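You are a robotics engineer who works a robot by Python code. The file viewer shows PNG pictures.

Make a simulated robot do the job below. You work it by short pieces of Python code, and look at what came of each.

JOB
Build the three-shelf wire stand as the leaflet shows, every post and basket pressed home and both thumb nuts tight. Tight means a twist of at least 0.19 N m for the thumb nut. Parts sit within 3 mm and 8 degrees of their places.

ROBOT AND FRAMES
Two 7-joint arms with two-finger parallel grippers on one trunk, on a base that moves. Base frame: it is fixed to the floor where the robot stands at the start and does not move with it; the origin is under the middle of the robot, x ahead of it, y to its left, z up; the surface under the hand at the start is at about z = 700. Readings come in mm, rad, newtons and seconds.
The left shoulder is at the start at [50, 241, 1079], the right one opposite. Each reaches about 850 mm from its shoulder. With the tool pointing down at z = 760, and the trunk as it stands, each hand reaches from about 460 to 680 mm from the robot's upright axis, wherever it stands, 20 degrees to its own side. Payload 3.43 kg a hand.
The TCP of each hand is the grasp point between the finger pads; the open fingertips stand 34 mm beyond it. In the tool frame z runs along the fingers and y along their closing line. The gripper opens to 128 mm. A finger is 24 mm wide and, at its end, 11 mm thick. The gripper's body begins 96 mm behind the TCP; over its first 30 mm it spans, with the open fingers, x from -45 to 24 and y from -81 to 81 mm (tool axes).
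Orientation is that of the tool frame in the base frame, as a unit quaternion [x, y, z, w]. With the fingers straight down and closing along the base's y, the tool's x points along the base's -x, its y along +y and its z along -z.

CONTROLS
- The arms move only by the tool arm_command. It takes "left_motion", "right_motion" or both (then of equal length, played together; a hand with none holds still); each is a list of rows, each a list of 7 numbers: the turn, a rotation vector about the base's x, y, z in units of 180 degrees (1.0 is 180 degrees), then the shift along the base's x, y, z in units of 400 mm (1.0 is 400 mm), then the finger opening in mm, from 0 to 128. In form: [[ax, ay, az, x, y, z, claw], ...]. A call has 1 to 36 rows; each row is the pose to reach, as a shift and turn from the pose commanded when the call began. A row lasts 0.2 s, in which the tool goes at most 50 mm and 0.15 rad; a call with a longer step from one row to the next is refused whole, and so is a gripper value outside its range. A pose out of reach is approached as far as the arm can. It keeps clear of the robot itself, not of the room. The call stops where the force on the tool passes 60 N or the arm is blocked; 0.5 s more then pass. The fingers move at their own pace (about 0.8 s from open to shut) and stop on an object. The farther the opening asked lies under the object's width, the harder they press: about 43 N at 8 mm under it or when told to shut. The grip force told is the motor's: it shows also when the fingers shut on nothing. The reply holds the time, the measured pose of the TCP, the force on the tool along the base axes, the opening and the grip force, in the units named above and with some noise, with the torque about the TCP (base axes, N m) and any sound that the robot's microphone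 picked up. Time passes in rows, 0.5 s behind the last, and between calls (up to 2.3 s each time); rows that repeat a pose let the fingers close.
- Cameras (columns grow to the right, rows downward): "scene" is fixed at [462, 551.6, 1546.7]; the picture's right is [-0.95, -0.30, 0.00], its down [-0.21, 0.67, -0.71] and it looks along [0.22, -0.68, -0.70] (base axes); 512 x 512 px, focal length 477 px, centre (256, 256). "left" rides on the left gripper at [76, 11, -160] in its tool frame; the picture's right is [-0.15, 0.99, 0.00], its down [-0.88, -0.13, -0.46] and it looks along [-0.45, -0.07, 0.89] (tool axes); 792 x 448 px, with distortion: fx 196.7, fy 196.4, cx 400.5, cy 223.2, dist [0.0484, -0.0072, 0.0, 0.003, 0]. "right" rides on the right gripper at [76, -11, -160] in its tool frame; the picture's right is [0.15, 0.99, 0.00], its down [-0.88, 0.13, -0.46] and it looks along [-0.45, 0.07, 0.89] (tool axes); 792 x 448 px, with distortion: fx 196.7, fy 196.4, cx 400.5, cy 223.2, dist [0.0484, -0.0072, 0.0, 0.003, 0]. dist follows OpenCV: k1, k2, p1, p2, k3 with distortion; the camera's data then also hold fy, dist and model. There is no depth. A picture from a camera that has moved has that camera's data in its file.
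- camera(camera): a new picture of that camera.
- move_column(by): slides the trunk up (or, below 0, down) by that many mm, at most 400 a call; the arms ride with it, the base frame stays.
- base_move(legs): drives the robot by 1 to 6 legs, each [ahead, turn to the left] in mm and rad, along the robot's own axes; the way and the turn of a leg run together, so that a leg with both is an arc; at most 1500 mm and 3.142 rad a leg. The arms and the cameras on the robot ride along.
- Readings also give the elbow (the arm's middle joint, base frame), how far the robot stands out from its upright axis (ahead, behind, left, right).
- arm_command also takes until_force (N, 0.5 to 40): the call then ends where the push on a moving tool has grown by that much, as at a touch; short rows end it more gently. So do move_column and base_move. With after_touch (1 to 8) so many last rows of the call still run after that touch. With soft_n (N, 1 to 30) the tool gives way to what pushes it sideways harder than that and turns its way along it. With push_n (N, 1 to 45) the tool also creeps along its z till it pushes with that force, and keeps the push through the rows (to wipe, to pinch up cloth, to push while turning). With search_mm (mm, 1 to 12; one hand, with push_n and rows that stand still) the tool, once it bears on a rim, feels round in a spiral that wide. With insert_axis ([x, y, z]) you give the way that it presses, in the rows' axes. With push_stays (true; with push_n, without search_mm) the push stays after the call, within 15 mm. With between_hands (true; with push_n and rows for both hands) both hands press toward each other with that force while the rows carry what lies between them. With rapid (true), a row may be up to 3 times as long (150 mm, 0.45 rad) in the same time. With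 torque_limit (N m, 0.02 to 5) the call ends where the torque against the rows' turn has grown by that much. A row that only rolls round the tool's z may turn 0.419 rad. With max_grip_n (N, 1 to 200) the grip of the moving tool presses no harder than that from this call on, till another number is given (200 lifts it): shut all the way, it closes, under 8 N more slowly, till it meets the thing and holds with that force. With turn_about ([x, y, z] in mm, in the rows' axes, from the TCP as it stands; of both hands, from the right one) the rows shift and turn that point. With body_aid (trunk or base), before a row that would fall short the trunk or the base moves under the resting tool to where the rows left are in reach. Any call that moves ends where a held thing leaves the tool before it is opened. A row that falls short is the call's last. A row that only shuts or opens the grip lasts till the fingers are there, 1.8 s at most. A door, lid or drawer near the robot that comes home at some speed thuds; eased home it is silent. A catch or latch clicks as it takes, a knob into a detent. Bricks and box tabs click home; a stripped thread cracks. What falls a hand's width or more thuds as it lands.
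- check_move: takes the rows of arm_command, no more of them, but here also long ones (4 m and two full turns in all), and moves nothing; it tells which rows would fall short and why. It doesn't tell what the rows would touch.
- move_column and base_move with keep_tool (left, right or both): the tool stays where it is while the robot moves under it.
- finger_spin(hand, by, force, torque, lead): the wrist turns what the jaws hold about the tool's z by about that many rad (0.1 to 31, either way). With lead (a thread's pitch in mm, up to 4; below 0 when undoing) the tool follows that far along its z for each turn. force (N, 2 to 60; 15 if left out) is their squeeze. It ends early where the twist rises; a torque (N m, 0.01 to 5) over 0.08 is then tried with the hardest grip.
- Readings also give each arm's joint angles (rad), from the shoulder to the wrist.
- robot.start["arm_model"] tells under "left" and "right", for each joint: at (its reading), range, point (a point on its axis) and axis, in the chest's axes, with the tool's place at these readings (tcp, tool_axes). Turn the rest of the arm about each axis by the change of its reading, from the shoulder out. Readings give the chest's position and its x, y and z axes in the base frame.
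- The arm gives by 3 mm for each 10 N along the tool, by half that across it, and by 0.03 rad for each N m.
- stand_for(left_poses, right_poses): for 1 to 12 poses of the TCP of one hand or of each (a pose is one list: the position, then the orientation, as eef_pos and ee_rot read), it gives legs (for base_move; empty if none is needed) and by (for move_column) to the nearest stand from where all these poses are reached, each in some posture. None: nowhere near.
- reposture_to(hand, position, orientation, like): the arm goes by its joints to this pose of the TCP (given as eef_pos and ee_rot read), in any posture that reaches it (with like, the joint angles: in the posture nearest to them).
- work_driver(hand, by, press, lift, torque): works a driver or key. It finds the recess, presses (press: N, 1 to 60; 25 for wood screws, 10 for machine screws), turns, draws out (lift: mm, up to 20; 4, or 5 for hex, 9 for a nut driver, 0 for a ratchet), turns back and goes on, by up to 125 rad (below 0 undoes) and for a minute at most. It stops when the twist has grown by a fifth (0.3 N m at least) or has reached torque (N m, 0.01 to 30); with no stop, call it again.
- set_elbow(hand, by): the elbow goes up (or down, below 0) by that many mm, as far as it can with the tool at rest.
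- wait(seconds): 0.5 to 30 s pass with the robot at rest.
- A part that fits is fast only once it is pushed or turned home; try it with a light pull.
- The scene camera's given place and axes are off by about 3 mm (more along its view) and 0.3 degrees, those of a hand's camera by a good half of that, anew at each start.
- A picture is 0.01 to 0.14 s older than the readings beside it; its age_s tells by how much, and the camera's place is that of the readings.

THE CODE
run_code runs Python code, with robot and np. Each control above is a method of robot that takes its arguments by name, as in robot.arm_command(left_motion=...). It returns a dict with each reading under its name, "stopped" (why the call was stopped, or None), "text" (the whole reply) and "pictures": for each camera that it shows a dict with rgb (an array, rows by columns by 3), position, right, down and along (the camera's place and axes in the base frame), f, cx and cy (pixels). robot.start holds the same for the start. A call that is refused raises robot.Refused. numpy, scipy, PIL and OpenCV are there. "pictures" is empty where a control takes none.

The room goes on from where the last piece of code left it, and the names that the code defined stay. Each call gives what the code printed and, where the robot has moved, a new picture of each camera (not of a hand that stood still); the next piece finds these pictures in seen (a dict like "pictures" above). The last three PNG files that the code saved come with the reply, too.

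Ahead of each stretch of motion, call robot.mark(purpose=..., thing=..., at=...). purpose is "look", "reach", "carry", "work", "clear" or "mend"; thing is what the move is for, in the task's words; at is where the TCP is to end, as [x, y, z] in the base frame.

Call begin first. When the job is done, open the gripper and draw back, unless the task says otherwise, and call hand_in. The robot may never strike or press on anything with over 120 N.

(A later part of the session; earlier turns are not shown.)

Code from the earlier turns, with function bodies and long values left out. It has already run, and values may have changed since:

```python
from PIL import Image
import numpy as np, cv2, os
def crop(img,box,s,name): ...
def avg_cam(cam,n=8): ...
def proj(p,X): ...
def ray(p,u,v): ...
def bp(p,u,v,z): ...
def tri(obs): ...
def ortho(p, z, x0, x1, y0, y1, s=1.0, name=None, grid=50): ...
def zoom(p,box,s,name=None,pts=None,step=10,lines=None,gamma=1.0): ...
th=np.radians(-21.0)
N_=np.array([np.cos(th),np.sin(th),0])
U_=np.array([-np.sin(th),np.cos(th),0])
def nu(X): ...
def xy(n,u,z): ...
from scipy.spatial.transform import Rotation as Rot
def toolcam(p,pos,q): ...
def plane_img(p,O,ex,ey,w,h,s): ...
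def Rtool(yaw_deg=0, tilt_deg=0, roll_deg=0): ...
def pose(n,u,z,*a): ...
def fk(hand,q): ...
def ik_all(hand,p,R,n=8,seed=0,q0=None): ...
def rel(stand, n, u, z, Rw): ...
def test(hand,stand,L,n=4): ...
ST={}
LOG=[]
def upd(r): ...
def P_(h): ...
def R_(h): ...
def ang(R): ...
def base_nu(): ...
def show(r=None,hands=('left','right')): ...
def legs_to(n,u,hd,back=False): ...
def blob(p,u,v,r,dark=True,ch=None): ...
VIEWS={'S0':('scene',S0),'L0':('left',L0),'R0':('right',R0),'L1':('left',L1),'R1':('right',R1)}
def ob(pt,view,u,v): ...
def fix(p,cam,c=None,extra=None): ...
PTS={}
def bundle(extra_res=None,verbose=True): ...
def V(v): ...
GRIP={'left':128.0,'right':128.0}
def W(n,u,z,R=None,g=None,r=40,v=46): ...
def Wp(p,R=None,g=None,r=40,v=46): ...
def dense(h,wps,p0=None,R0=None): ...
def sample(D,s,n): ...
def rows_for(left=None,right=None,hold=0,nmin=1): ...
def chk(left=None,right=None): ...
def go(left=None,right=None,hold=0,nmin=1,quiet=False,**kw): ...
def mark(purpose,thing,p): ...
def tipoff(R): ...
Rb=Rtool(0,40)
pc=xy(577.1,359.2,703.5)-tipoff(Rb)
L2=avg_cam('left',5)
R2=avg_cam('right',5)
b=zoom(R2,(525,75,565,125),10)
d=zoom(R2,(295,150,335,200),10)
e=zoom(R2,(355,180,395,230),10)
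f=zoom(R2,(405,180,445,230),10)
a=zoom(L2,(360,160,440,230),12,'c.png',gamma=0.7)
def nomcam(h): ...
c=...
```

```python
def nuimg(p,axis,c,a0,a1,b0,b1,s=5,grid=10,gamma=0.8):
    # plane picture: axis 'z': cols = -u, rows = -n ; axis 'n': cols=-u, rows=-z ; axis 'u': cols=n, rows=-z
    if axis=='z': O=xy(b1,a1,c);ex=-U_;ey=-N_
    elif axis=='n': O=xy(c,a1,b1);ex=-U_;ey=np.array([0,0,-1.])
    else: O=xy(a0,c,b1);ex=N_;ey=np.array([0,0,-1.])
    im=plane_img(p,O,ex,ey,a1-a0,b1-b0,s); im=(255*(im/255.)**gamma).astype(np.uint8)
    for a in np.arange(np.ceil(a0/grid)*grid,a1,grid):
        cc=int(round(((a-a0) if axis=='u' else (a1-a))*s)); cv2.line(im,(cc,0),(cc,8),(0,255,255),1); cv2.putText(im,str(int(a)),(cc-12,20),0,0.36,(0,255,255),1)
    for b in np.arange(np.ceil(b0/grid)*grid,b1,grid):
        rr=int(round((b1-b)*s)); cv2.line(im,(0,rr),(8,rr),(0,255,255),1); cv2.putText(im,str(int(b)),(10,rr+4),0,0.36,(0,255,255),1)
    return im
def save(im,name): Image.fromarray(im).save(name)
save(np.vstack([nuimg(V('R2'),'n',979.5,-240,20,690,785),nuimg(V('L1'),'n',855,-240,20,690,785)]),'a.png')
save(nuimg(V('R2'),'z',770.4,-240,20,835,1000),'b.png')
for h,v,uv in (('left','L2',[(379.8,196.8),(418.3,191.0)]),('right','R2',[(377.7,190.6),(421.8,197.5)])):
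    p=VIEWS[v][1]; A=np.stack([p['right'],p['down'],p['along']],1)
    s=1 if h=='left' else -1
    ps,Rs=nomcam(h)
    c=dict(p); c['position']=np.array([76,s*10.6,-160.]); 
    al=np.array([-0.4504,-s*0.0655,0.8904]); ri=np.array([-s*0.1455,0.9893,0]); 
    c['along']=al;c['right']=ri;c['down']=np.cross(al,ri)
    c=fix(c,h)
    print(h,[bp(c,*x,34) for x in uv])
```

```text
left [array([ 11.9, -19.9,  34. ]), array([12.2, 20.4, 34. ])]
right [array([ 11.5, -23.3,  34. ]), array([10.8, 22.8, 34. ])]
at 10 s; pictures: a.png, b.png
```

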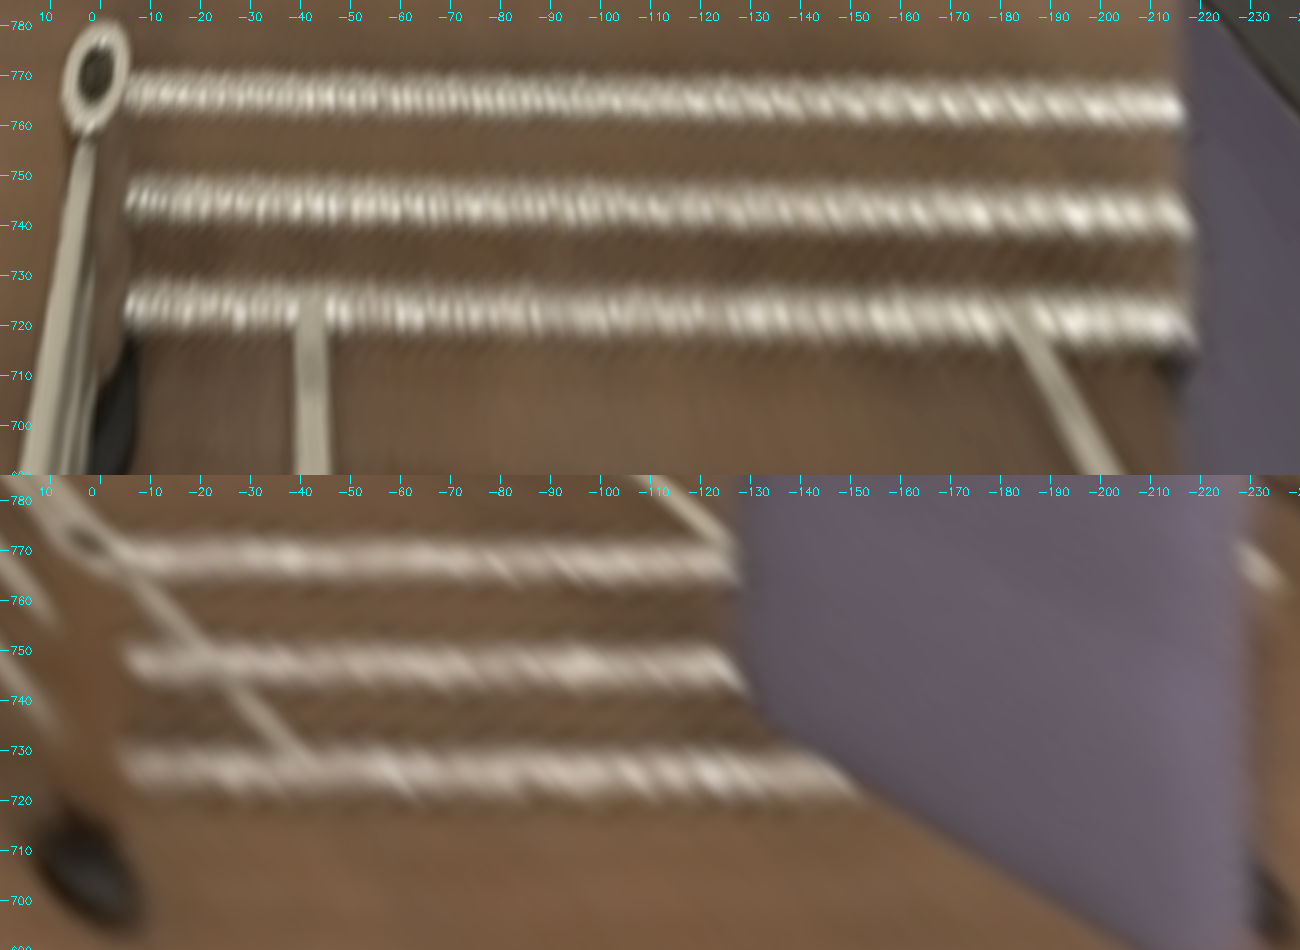

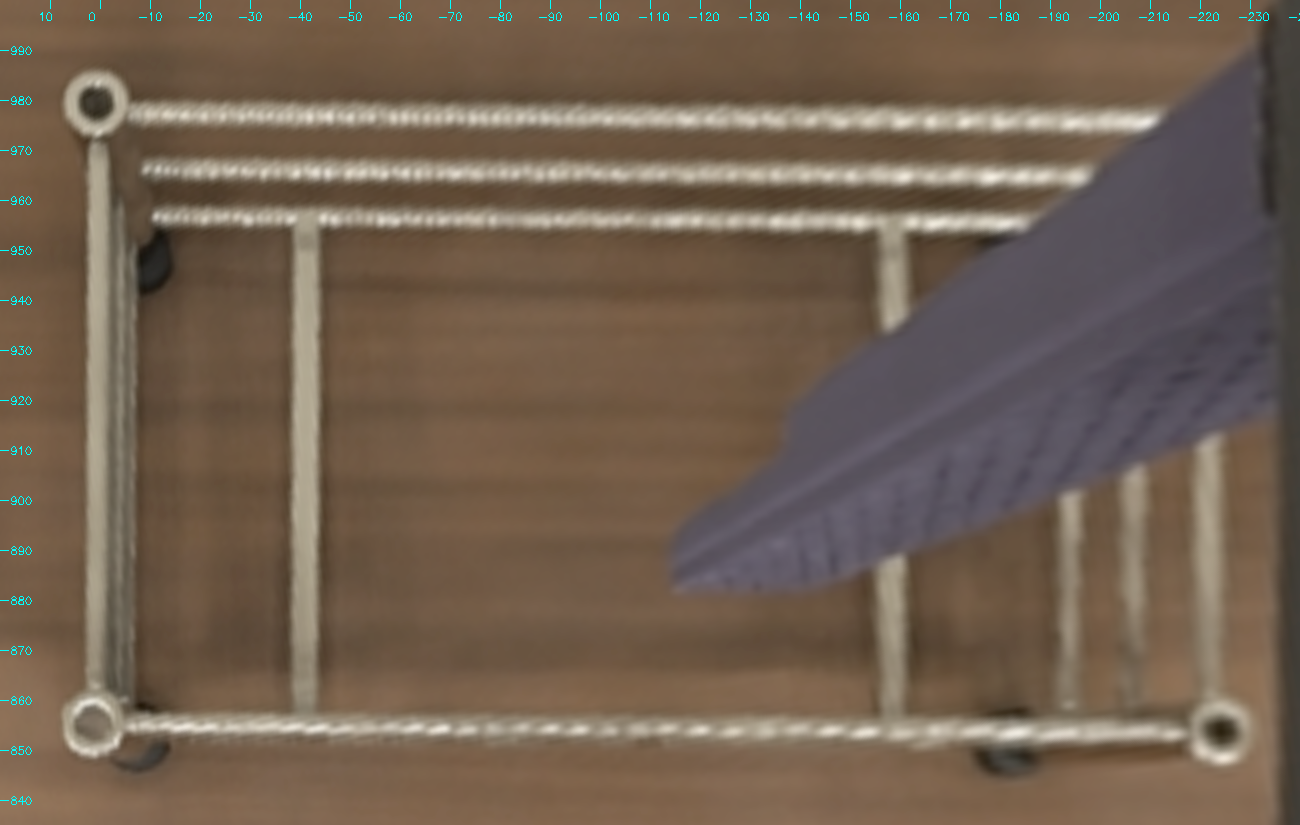

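```python
def dense(h,wps,p0=None,R0=None):
    p0=PC(h) if p0 is None else p0; R0=RC(h) if R0 is None else R0
    K=[np.r_[0,0,0,0,0,0,GRIP[h]]]; rad=[0]; vs=[]
    for w in wps:
        rv=K[-1][:3] if w['R'] is None else (w['R']*R0.inv()).as_rotvec()
        a=np.linalg.norm(rv)
        if a>1e-6:
            alt=rv*(1-2*np.pi/a)
            if np.linalg.norm(alt-K[-1][:3])<np.linalg.norm(rv-K[-1][:3]): rv=alt
        K.append(np.r_[rv,w['p']-p0,K[-1][6] if w['g'] is None else w['g']]); rad.append(w['r']); vs.append(w['v'])
    rad[-1]=0; K=np.array(K)
    Ls=[max(np.linalg.norm(K[i+1,3:6]-K[i,3:6]),150*np.linalg.norm(K[i+1,:3]-K[i,:3]),1e-6) for i in range(len(wps))]
    fa=[0]+[min(rad[i]/Ls[i],0.5 if rad[i+1]>0 else 0.9) for i in range(1,len(wps))]
    fb=[min(rad[i+1]/Ls[i],0.5 if rad[i]>0 else 0.9) for i in range(len(wps))]
    D=[];Vv=[];G=[]
    for i in range(len(wps)):
        for t in np.linspace(fa[i],1-fb[i],60): D.append(K[i]+(K[i+1]-K[i])*t); Vv.append(vs[i]); G.append(K[i+1,6])
        if i+1<len(wps) and fb[i]>0:
            A=K[i]+(K[i+1]-K[i])*(1-fb[i]); C=K[i+1]+(K[i+2]-K[i+1])*fa[i+1]
            for t in np.linspace(0,1,40): D.append((1-t)**2*A+2*t*(1-t)*K[i+1]+t*t*C); Vv.append(vs[i]*(1-t)+vs[i+1]*t); G.append(K[i+1,6])
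    D=np.array(D); Vv=np.array(Vv,float); D[:,6]=G
    dr=(Rot.from_rotvec(D[1:,:3])*Rot.from_rotvec(D[:-1,:3]).inv()).magnitude()
    ds=np.maximum(np.linalg.norm(np.diff(D[:,3:6],axis=0),axis=1)/Vv[1:],dr/0.138)+1e-9
    return D,np.r_[0,np.cumsum(ds)]
def sample(D,s,n):
    T=s[-1]; ta=min(1.5,n/3.); t=np.arange(1,n+1,dtype=float); vm=1/(n-ta)
    f=np.where(t<ta,vm*t*t/(2*ta),np.where(t>n-ta,1-vm*(n-t)**2/(2*ta),vm*(t-ta/2)))
    X=np.stack([np.interp(f*T,s,D[:,j]) for j in range(6)],1)
    g=D[np.clip(np.searchsorted(s,f*T-1e-12),0,len(s)-1),6]; g[-1]=D[-1,6]
    return np.c_[X[:,:3]/np.pi,X[:,3:6]/400,np.clip(g,0,128)]
# commanded pose as I track it (None: unknown, take the measured one)
CMD={'left':None,'right':None}
def PC(h): return P_(h) if CMD[h] is None else CMD[h][0]
def RC(h): return R_(h) if CMD[h] is None else CMD[h][1]
def go(left=None,right=None,hold=0,nmin=1,quiet=False,grip=None,**kw):
    a=rows_for(left,right,hold,nmin)
    if grip:
        for k,v in a.items():
            h=k.split('_')[0]; v.append(v[-1][:6]+[float(grip.get(h,v[-1][6]))])
    n=len(list(a.values())[0]); assert n<=36,('too many rows',n)
    base={k.split('_')[0]:(PC(k.split('_')[0]),RC(k.split('_')[0])) for k in a}
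    r=upd(robot.arm_command(**a,**kw))
    for k,v in a.items():
        h=k.split('_')[0]; GRIP[h]=v[-1][6]
        if r['stopped'] or any(x in kw for x in ('push_n','soft_n','turn_about')): CMD[h]=None
        else: CMD[h]=(base[h][0]+400*np.array(v[-1][3:6]),Rot.from_rotvec(np.pi*np.array(v[-1][:3]))*base[h][1])
    if not quiet: show(r,[k.split('_')[0] for k in a])
    return r
def setgrip(h,g,**kw):
    r=upd(robot.arm_command(**{h+'_motion':[[0,0,0,0,0,0,float(g)]]},**kw)); GRIP[h]=float(g); show(r,[h]); return r
MOUNT={}
for h,s in (('left',1),('right',-1)):
    al=np.array([-0.4504,-s*0.0658,0.8904]); ri=np.array([-s*0.1455,0.9893,0]); al/=np.linalg.norm(al); ri-=al*(ri@al); ri/=np.linalg.norm(ri)
    MOUNT[h]=(np.array([76,s*10.6,-159.8]),np.stack([ri,np.cross(al,ri),al],1))
def tcp_from_cam(h,p):
    A=Rot.from_matrix(np.stack([p['right'],p['down'],p['along']],1)); R=A*Rot.from_matrix(MOUNT[h][1]).inv()
    return p['position']-R.apply(MOUNT[h][0]),R
for h,p in (('left',L2),('right',R2)):
    a,b=tcp_from_cam(h,p); print(h,nu(a),ang(b),nu(P_(h))); CMD[h]=((a+P_(h))/2,b)
def tipoff(R): return R.apply([11.8,0,34])
Rb=Rtool(-0.4,40); pc=xy(574.6,360.0,703.2)-tipoff(Rb); print(nu(pc))
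mark('reach','board',pc)
r=go(left=[Wp(pc+[0,0,14],Rb,32.5,r=5,v=5),Wp(pc,v=4)],until_force=6)
```

```text
left [565.7 356.6 766.4] [-0.3 39.8  0.1] [565.3 357.6 766.3]
right [ 852.7 -113.   841.5] [-89.9  -0.1  -0.1] [ 854.8 -113.5  841.7]
[561.8 360.1 736.8]
  > left joints allow a turn about the tool's z of: [1.745, -2.443]
left nu [560.55 360.74 737.1 ] ang [-0.12 40.33  0.02] F [-0.17  0.15 -0.1 ] T [-0.01 -0.01  0.  ] w 33.0 gf 0.1 
    q [ 1.41  0.09 -1.97  1.93  0.51 -1.24  1.69] elbow [ 354.  641. 1018.]
t 11.8 base [152.13 250.24  27.47] chest [ 154.78  252.54 1078.1 ]
at 12 s; pictures: scene, left
```

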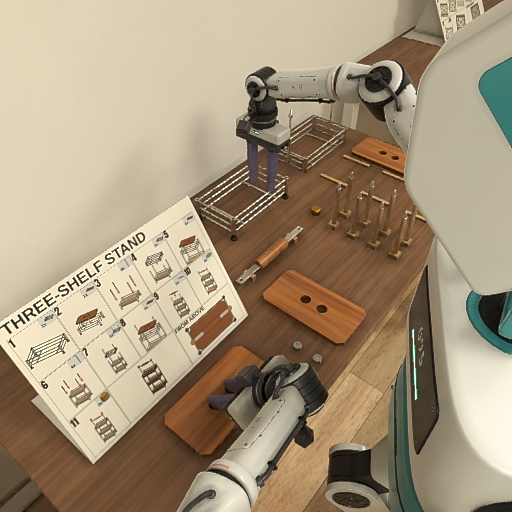

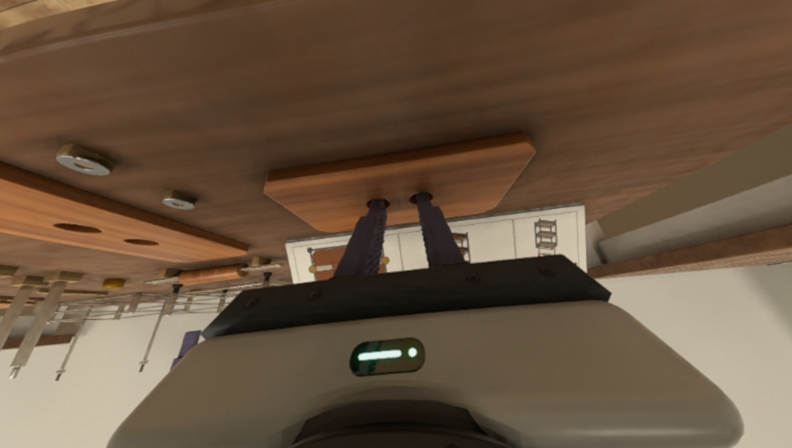

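```python
L3=avg_cam('left',4); a,b=tcp_from_cam('left',L3); print(nu(a),ang(b))
i1=zoom(L3,(350,170,450,240),7,gamma=0.7)
r=setgrip('left',0,max_grip_n=30)
L4=avg_cam('left',4); a,b=tcp_from_cam('left',L4); print(nu(a),ang(b))
i2=zoom(L4,(350,170,450,240),7,gamma=0.7)
save(np.hstack([i1,i2]),'a.png')
```

```text
[562.6 361.  738.7] [-0.2 40.3  0.1]
  > left joints allow a turn about the tool's z of: [1.745, -2.443]
left nu [560.26 360.1  738.9 ] ang [-0.12 40.33  0.02] F [-0.68  0.38 -0.7 ] T [-0.03  0.12  0.  ] w 18.4 gf 25.5 
    q [ 1.4   0.09 -1.97  1.93  0.51 -1.24  1.69] elbow [ 356.  641. 1014.]
t 13.6 base [152.13 250.24  27.47] chest [ 154.74  252.63 1078.1 ]
[561.4 362.  737.3] [-0.2 40.3  0.1]
at 14 s; pictures: scene, left, a.png
```

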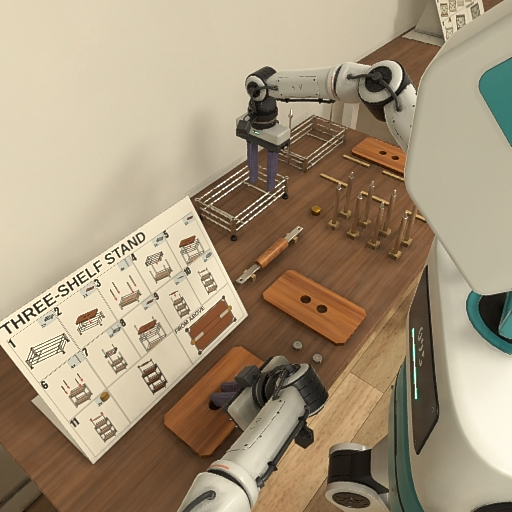

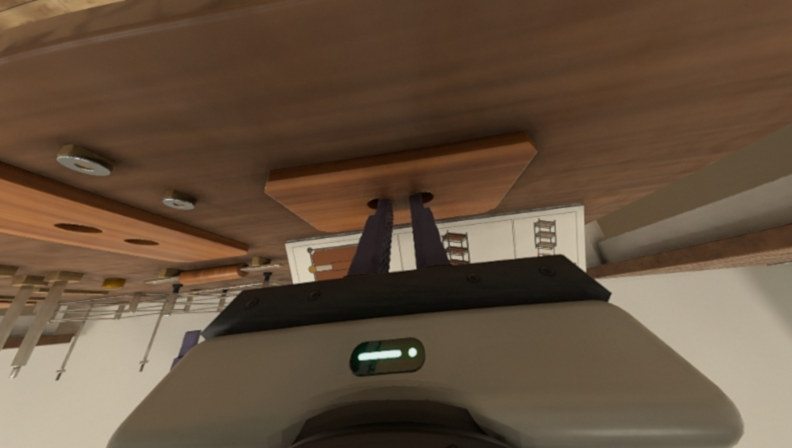

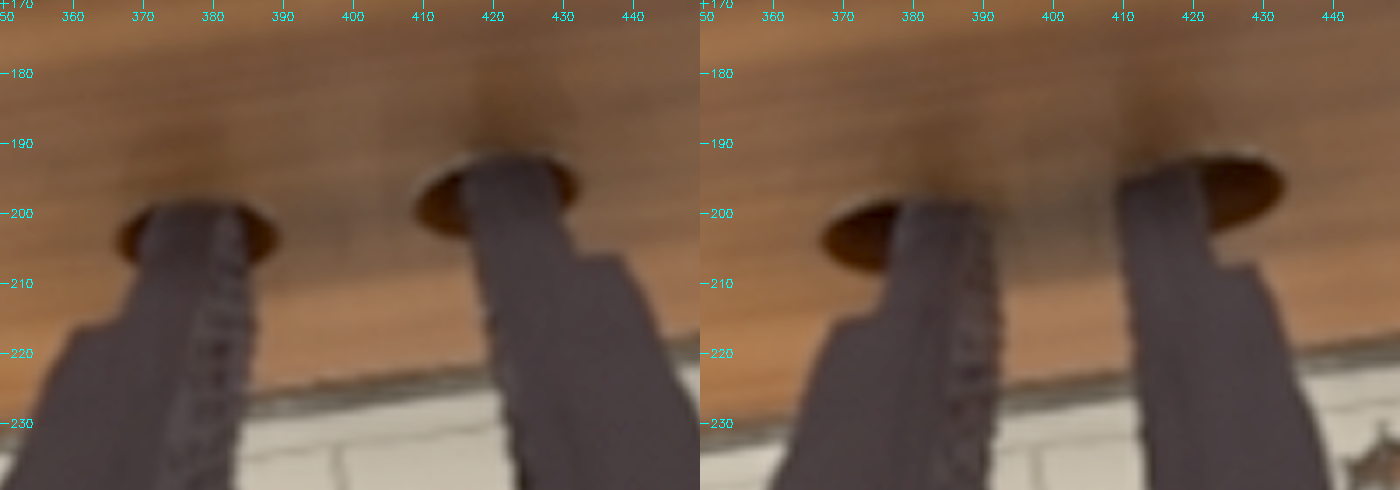

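```python
pl=PC('left')
lw=[Wp(pl+[0,0,70],r=50,v=25),W(505,660,860)]
rw=[W(854.4,-111.3,800,Rtool(-90.35),30,r=10,v=20),W(854.4,-111.3,751.5,v=15)]
chk(left=lw,right=rw)
mark('reach','base basket',xy(854.4,-111.3,751.5))
r=go(left=lw,right=rw,grip={'right':0})
```

```text
11 rows: right hand would fall short: row 9, 10, 11 (row 9: joint 1 at its end (1 is at the shoulder); short by 9.0 mm and 0.0 rad; another posture of the arm reaches the last pose; with body_aid the robot looks for a place from which the rows are in reach)
  > right hand out of reach, approached as far as the arm can: row 9 (row 9: joint 1 at its end (1 is at the shoulder); short by 7.0 mm and 0.0 rad)
  > left joints allow a turn about the tool's z of: [4.538, -2.094]
  > right joints allow a turn about the tool's z of: [4.712, -1.396]
left nu [514.45 608.37 852.5 ] ang [-0.06 40.25 -0.14] F [ 0.14 -0.37 -1.6 ] T [0.02 0.02 0.03] w 18.4 gf 25.0 
    q [ 1.78  0.97 -2.    2.24  0.88 -0.86  1.07] elbow [ 136.  793. 1112.]
right nu [ 853.86 -111.19  769.5 ] ang [-90.44   0.25  -0.03] F [ 0.07 -0.19  0.4 ] T [0.01 0.   0.03] w 30.2 gf 0.0 
    q [-1.18  2.25  0.05  0.82 -0.41  1.05 -1.71] elbow [ 586.  -62. 1138.]
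t 15.9 base [152.13 250.24  27.47] chest [ 153.97  254.37 1082.  ]
at 16 s; pictures: scene, right, left
```

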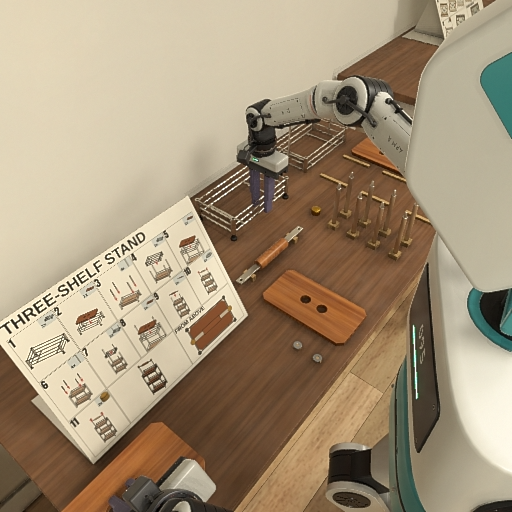

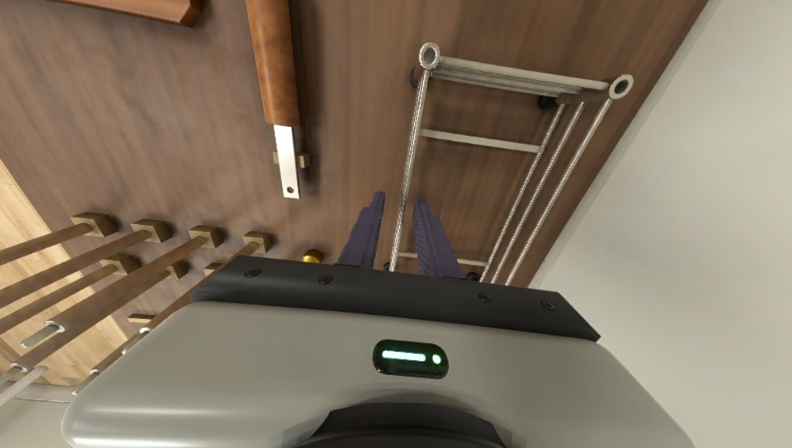

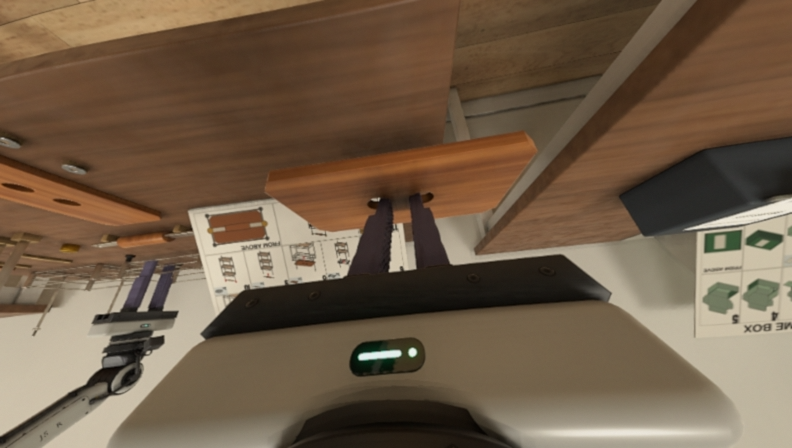

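```python
print(LOG[-1]['stopped'])
CMD['left']=None; CMD['right']=None; GRIP['right']=30.0
def chk(left=None,right=None):
    a=rows_for(left,right); n=len(list(a.values())[0])
    if n>36:
        ii=np.round(np.linspace(0,n-1,36)).astype(int); a={k:[v[i] for i in ii] for k,v in a.items()}
    r=robot.check_move(**a); print(n,'rows:',r['text']); return r['text'].startswith('every row')
Rg=Rtool(-90.35)
chk(right=[W(854.4,-111.3,758,Rg,v=10)])
chk(right=[W(854.4,-111.3,850,Rg),W(760,-30,860),W(560,-20,860,r=80),W(503,405,850),W(503,405,769)])
chk(right=[W(854.4,-111.3,850,Rg),W(760,-30,860),W(570,30,860,r=60),W(540,405,850),W(515,405,769)])
def cur_stand():
    c=nu(ST['chest position']); ax=np.array(ST['chest axes'][0]); return (c[0],c[1],np.degrees(np.arctan2(ax[1],ax[0])-th),c[2])
def iks(hand,n,u,z,R,stand=None,k=10):
    stand=cur_stand() if stand is None else stand
    p,Rm=rel(stand,n,u,z,R); s=ik_all(hand,p,Rm,k); out=[]
    for m,q in s:
        if all(np.abs(q-o).max()>0.5 for o in out):
            out.append(q); e=fk(hand,q)[2][3]; h=th+np.radians(stand[2]); ew=nu(Rot.from_euler('z',h).apply(e)+xy(stand[0],stand[1],stand[3]))
            with np.printoptions(precision=2): print('  %.2f'%m,q,'elbow',ew.round())
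    return out
for t in ((854,-111,751),(560,0,860),(503,405,769)):
    print(t); iks('right',*t,Rg)
```

```text
None
3 rows: right hand would fall short: row 2, 3 (row 2: joint 1 at its end (1 is at the shoulder); short by 6.0 mm and 0.0 rad; another posture of the arm reaches the last pose; with body_aid the robot looks for a place from which the rows are in reach)
21 rows: right hand would fall short: row 17, 18, 19, 20, 21 (row 17: joint 1, 2 at its end (1 is at the shoulder); short by 17.0 mm and 0.0 rad; another posture of the arm reaches the last pose; with body_aid the robot looks for a place from which the rows are in reach)
20 rows: right hand would fall short: row 16, 17, 18, 19, 20 (row 16: joint 1, 2 at its end (1 is at the shoulder); short by 10.0 mm and 0.0 rad; another posture of the arm reaches the last pose; with body_aid the robot looks for a place from which the rows are in reach)
(854, -111, 751)
  0.57 [ 1.55  1.14 -1.99  0.78 -1.26  1.26 -1.49] elbow [ 565. -113. 1072.]
  0.54 [ 1.36  0.39  1.6   0.78 -1.4  -1.47  0.87] elbow [ 615.   68. 1022.]
  0.52 [ 1.33  0.39  1.55  0.78  1.81  1.49 -2.27] elbow [ 613.   67. 1015.]
  0.52 [ 1.03  1.12 -0.96  0.78 -1.81  1.49 -1.48] elbow [ 555. -116. 1015.]
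  0.31 [ 1.09  0.45  1.08  0.78 -0.76 -1.69  0.99] elbow [596.  43. 964.]
  0.29 [ 0.79  0.9  -0.12  0.78  0.7  -1.71  1.52] elbow [556. -81. 960.]
(560, 0, 860)
  0.11 [ 0.46  2.16 -0.72  2.4   1.82 -1.08  2.48] elbow [ 380. -199. 1233.]
  0.11 [ 1.09  1.94 -1.13  2.4   1.67 -1.44  2.55] elbow [ 377. -235. 1133.]
  0.11 [-0.87  1.19  1.07  2.4  -1.61  1.86 -0.58] elbow [ 385. -229. 1011.]
  0.11 [ 0.71  2.04 -0.86  2.4  -1.4   1.26 -0.62] elbow [ 377. -221. 1186.]
  0.11 [ 1.91  1.9  -1.78  2.4  -1.57  1.72 -0.57] elbow [ 381. -237. 1051.]
  0.00 [ 1.34 -0.4   1.32  2.4  -1.54 -1.83  0.09] elbow [ 516.  287. 1019.]
(503, 405, 769)
  0.67 [ 1.6   0.3  -1.85  1.85 -1.62  1.3   0.46] elbow [ 612.  137. 1086.]
  0.32 [ 1.59  0.31 -1.84  1.85  1.52 -1.31 -2.68] elbow [ 612.  136. 1083.]
at 16 s; pictures: scene
```

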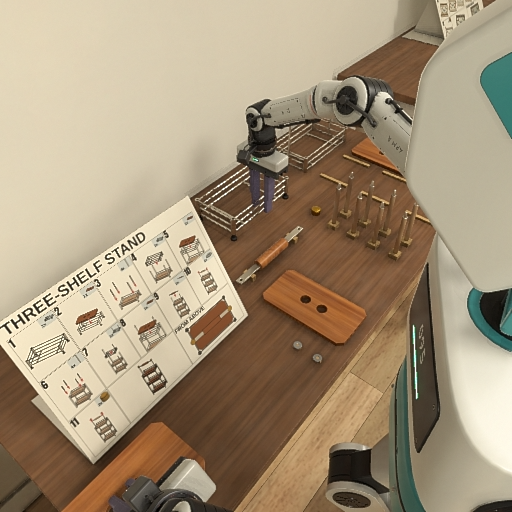

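```python
def go(left=None,right=None,hold=0,nmin=1,quiet=False,grip=None,check=True,**kw):
    a=rows_for(left,right,hold,nmin)
    if check:
        t=robot.check_move(**{k:v[:36] for k,v in a.items()})['text']
        if not t.startswith('every row'): raise RuntimeError('not moved: '+t)
    if grip:
        for k,v in a.items():
            h=k.split('_')[0]; v.append(v[-1][:6]+[float(grip.get(h,v[-1][6]))])
    n=len(list(a.values())[0]); assert n<=36,('too many rows',n)
    base={k.split('_')[0]:(PC(k.split('_')[0]),RC(k.split('_')[0])) for k in a}
    r=upd(robot.arm_command(**a,**kw))
    for k,v in a.items():
        h=k.split('_')[0]; GRIP[h]=v[-1][6]
        if r['stopped'] or 'out of reach' in r['text'] or any(x in kw for x in ('push_n','soft_n','turn_about')): CMD[h]=None
        else: CMD[h]=(base[h][0]+400*np.array(v[-1][3:6]),Rot.from_rotvec(np.pi*np.array(v[-1][:3]))*base[h][1])
    if not quiet: show(r,[k.split('_')[0] for k in a])
    return r
def show(r=None,hands=('left','right')):
    if r is not None and r.get('stopped'): print('STOPPED:',r['stopped'])
    if r is not None:
        known=('time','left_','right_','trunk','robot x','stands','chest','left joints allow','right joints allow')
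        for l in r['text'].split('\n'):
            if not l.startswith(known): print('  >',l)
    with np.printoptions(precision=2):
        for h in hands:
            print(h,'nu',nu(P_(h)).round(1),'ang',ang(R_(h)),'F',nu(ST[h+'_wrist_force']).round(1),'T',nu(ST[h+'_torque']),'w',ST[h+'_gripper_width'],'gf',ST[h+'_gripper_force'],'\n    q',np.array(ST[h+'_joint angles']),'elbow',nu(ST[h+'_elbow']).round(),'t',ST['time'],'chest z',ST['chest position'][2])
r=setgrip('right',0)
Rg=R_('right'); zg=P_('right')[2]
mark('carry','base basket',xy(503,405,zg))
r=go(right=[W(854,-105,850,r=40,v=25),W(750,-30,865,r=60),W(565,5,865)])
```

```text
right nu [ 854.1 -111.4  769.5] ang [-90.35   0.     0.41] F [ 3.1 -0.9  0.2] T [ 0.02  0.14 -0.01] w 3.5 gf 42.6 
    q [-1.18  2.24  0.05  0.82 -0.41  1.04 -1.71] elbow [ 587.  -63. 1137.] t 16.6 chest z 1082.0
right nu [563.8   4.3 862.7] ang [-90.44   0.35  -0.1 ] F [-0.2  1.  -3.9] T [-0.    0.22 -0.01] w 3.5 gf 43.2 
    q [ 0.2   2.34 -0.58  2.39 -1.16  0.87 -0.73] elbow [ 394. -151. 1285.] t 19.4 chest z 1078.2
at 19 s; pictures: scene, right
```

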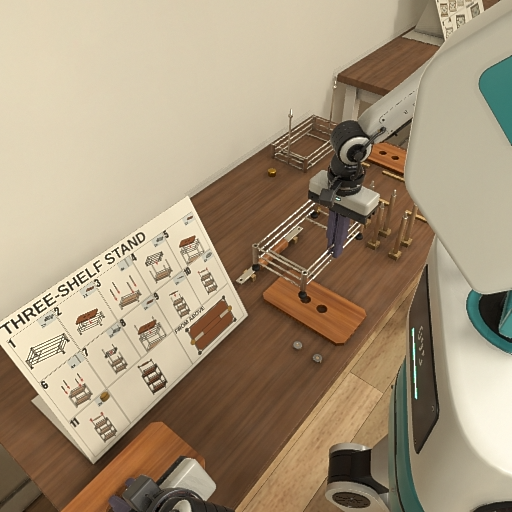

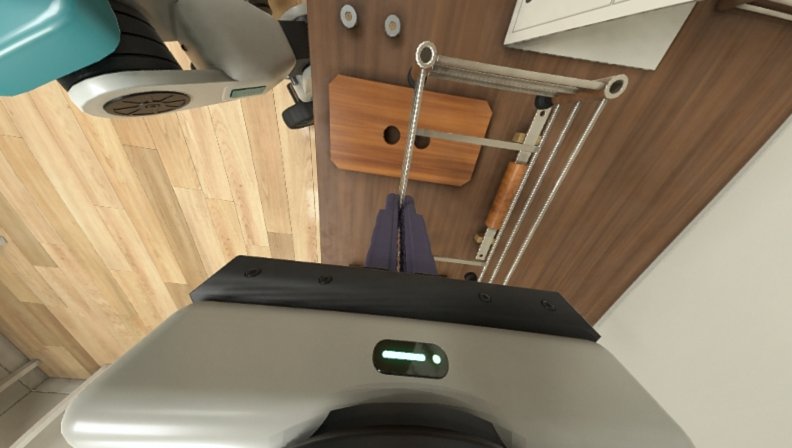

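```python
R3=avg_cam('right',4)
r=upd(robot.set_elbow(hand='right',by=-170)); show(r,['right'])
chk(right=[W(515,150,850,r=100),W(503,405,830,r=40),W(503,405,769.5,v=15)])
save(zoom(R3,(640,0,792,90),8),'a.png')
```

```text
right nu [564.1   4.2 863.2] ang [-90.44   0.29   0.22] F [-1.1  0.4 -3.2] T [0.   0.18 0.  ] w 3.5 gf 43.4 
    q [ 1.17  1.89 -1.16  2.39 -1.48  1.5  -0.55] elbow [ 387. -235. 1118.] t 21.3 chest z 1082.1
14 rows: every row is in reach
at 21 s; pictures: scene, a.png
```

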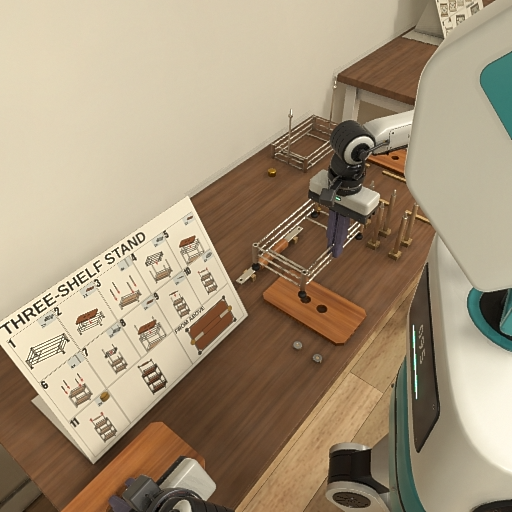

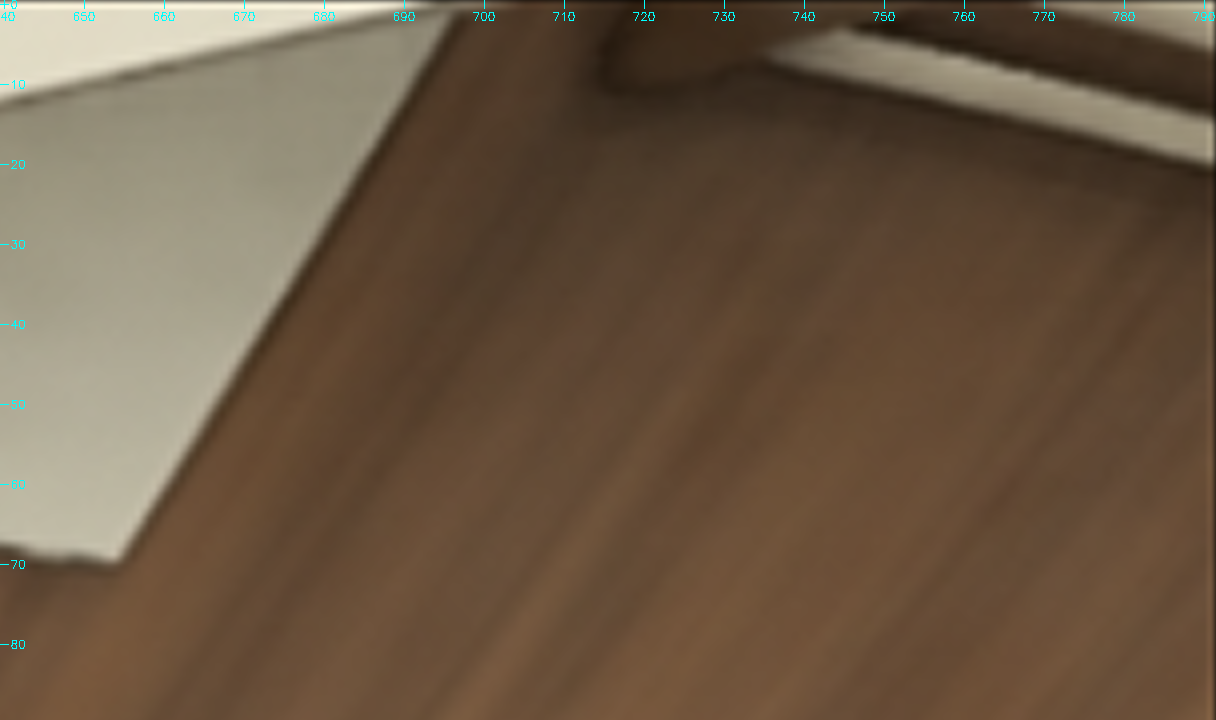

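```python
CMD['right']=None
Rg=Rtool(-90)
mark('carry','base basket',xy(503,405,769))
r=go(left=[W(510,672,860)],right=[W(515,150,845,Rg,r=100),W(503,405,810,r=30),W(503,405,778,r=4,v=20),W(503,405,769,v=5)])
```

```text
left nu [510.4 673.6 859.9] ang [-0.06 40.25 -0.14] F [ 1.  -0.1 -1.5] T [ 0.03 -0.03 -0.01] w 18.4 gf 24.9 
    q [ 1.86  1.11 -2.05  2.13  1.09 -0.75  0.77] elbow [  97.  798. 1113.] t 24.5 chest z 1078.9
right nu [504.8 405.  769.5] ang [-89.94  -0.28   0.19] F [-0.4  0.7 -2.9] T [-0.1   0.11  0.  ] w 3.5 gf 43.0 
    q [ 1.22  0.33 -1.42  1.85 -1.89  1.68  0.38] elbow [597. 119. 976.] t 24.5 chest z 1078.9
at 25 s; pictures: scene, right, left
```

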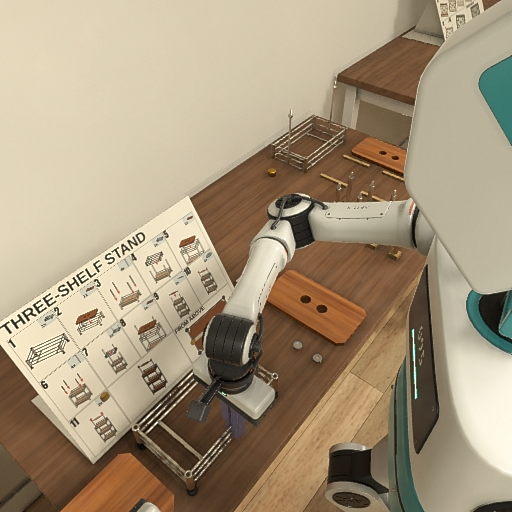

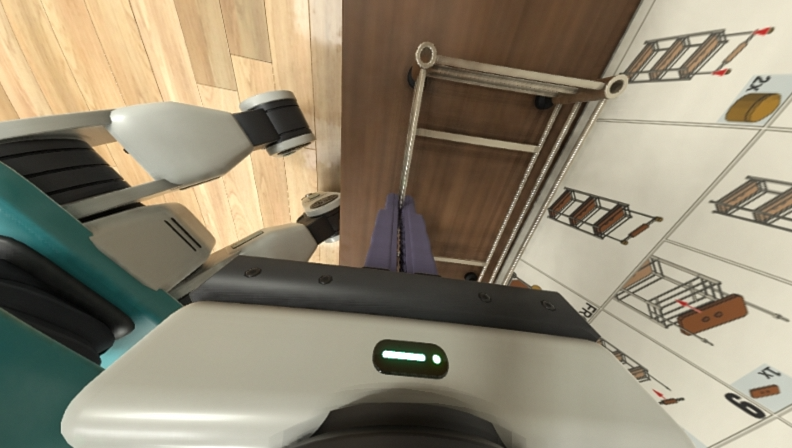

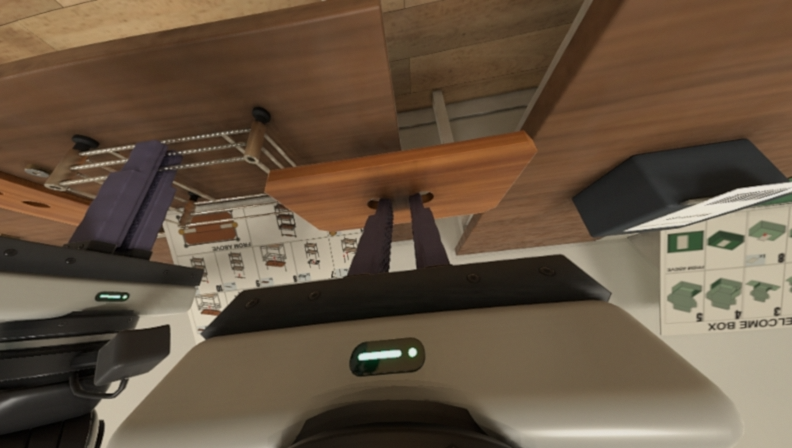

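```python
R4=avg_cam('right',4)
p=PC('right')
r=go(right=[Wp(p+[0,0,-1.2],v=3)],grip={'right':28})
mark('carry','board',xy(551.6,404.5,822))
r=go(left=[W(510,667,860,v=1.3,r=2),W(545,500,845,Rtool(0,40),r=60,v=25),W(551.6,404.5,822,v=20)],
     right=[W(503,405,850,r=50,v=35),W(540,100,900,r=150),W(520,-150,900,r=40),W(499,-200.5,893,v=25)])
L5=avg_cam('left',5); R5=avg_cam('right',5); S5=avg_cam('scene',6)
save(np.rot90(zoom(R4,(520,0,792,448),3,step=0),1).copy(),'a.png')
zoom(L5,(230,90,570,260),4.4,'b.png',step=20,gamma=0.8)
```

```text
right nu [503.4 407.2 767.8] ang [-89.94  -0.28   0.19] F [-0.4 -0.  -0.8] T [ 0.02 -0.   -0.01] w 28.7 gf 0.1 
    q [ 1.22  0.33 -1.42  1.84 -1.89  1.68  0.38] elbow [594. 122. 975.] t 25.6 chest z 1078.9
left nu [552.4 405.9 822.3] ang [-0.11 40.23 -0.  ] F [ 0.7  0.3 -2.3] T [-0.02  0.02  0.  ] w 18.4 gf 25.8 
    q [ 1.62  0.26 -1.88  2.12  0.72 -1.24  1.61] elbow [ 326.  686. 1086.] t 29.8 chest z 1079.1
right nu [ 500.7 -200.9  893.7] ang [-90.03  -0.28   0.19] F [0.6 0.2 0.5] T [ 0.02  0.01 -0.04] w 28.7 gf 0.1 
    q [ 1.51  2.47 -1.38  2.14 -1.44  1.67 -1.41] elbow [ 205. -226. 1098.] t 29.8 chest z 1079.1
at 30 s; pictures: scene, right, left, a.png, b.png
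```

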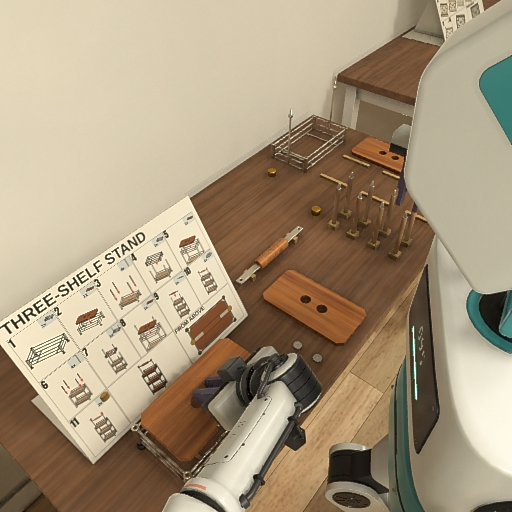

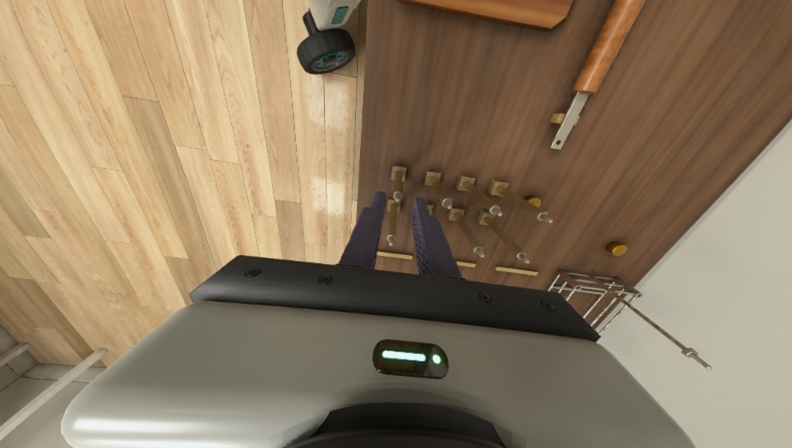

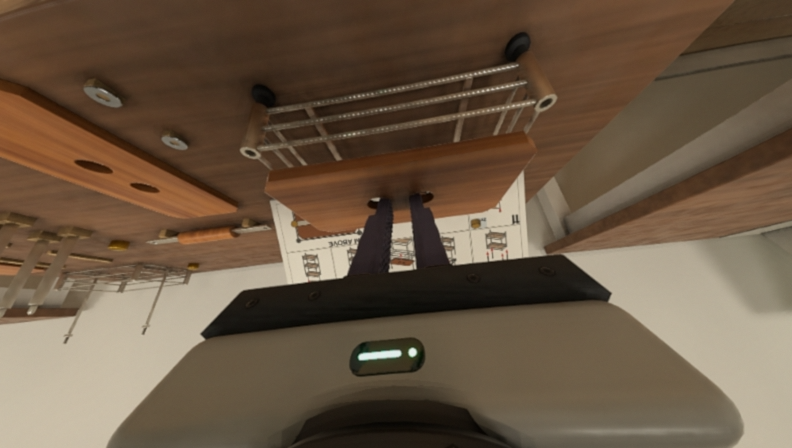

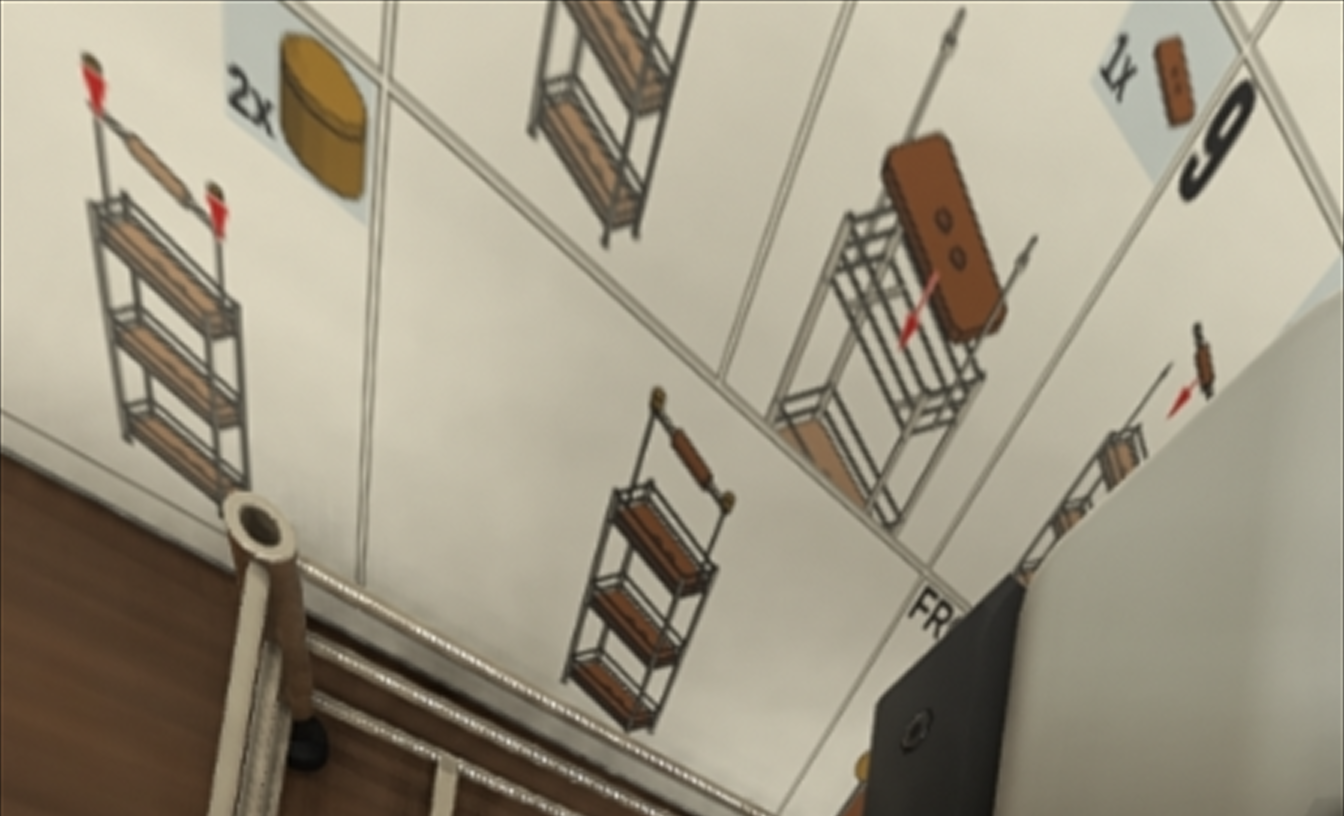

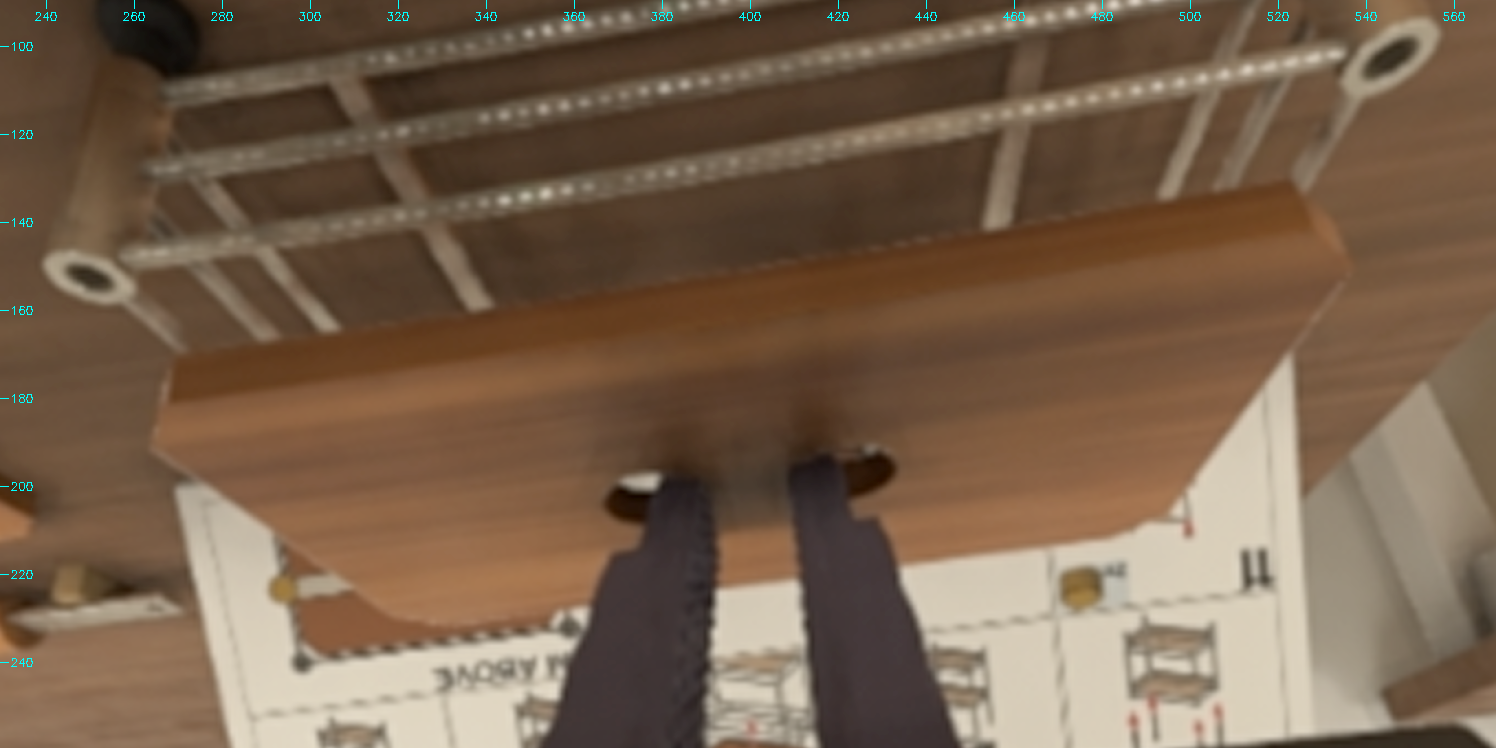

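```python
def board_lines(c,R,L=216,Wd=114,ch=12,t=10):
    o=np.array([(Wd/2,L/2-ch),(Wd/2-ch,L/2),(-Wd/2+ch,L/2),(-Wd/2,L/2-ch),(-Wd/2,-L/2+ch),(-Wd/2+ch,-L/2),(Wd/2-ch,-L/2),(Wd/2,-L/2+ch),(Wd/2,L/2-ch)])
    o=np.vstack([np.linspace(o[i],o[i+1],8) for i in range(8)])
    out=[np.c_[o,np.zeros(len(o))],np.c_[o,np.full(len(o),-t)]]
    a=np.linspace(0,2*np.pi,25)
    for s in (-22,22): out.append(np.c_[12*np.cos(a),s+12*np.sin(a),0*a])
    return [np.array(c)+R.apply(l) for l in out]
def RT(yaw=0,pitch=0,roll=0): return Rot.from_euler('z',th+np.radians(yaw))*Rot.from_euler('y',np.radians(pitch))*Rot.from_euler('x',np.radians(roll))
save(nuimg(V('R1'),'z',711,440,700,-10,135,s=5),'a.png')
a=zoom(L5,(235,135,295,205),8,gamma=.7); b=zoom(L5,(505,88,565,158),8,gamma=.7); c=zoom(L4,(235,135,295,205),8,gamma=.7); d=zoom(L4,(505,88,565,158),8,gamma=.7)
save(np.vstack([np.hstack([a,b]),np.hstack([c,d])]),'b.png')
zoom(S5,(120,325,270,505),7,'c.png')
```

```text
at 30 s; pictures: a.png, b.png, c.png
```

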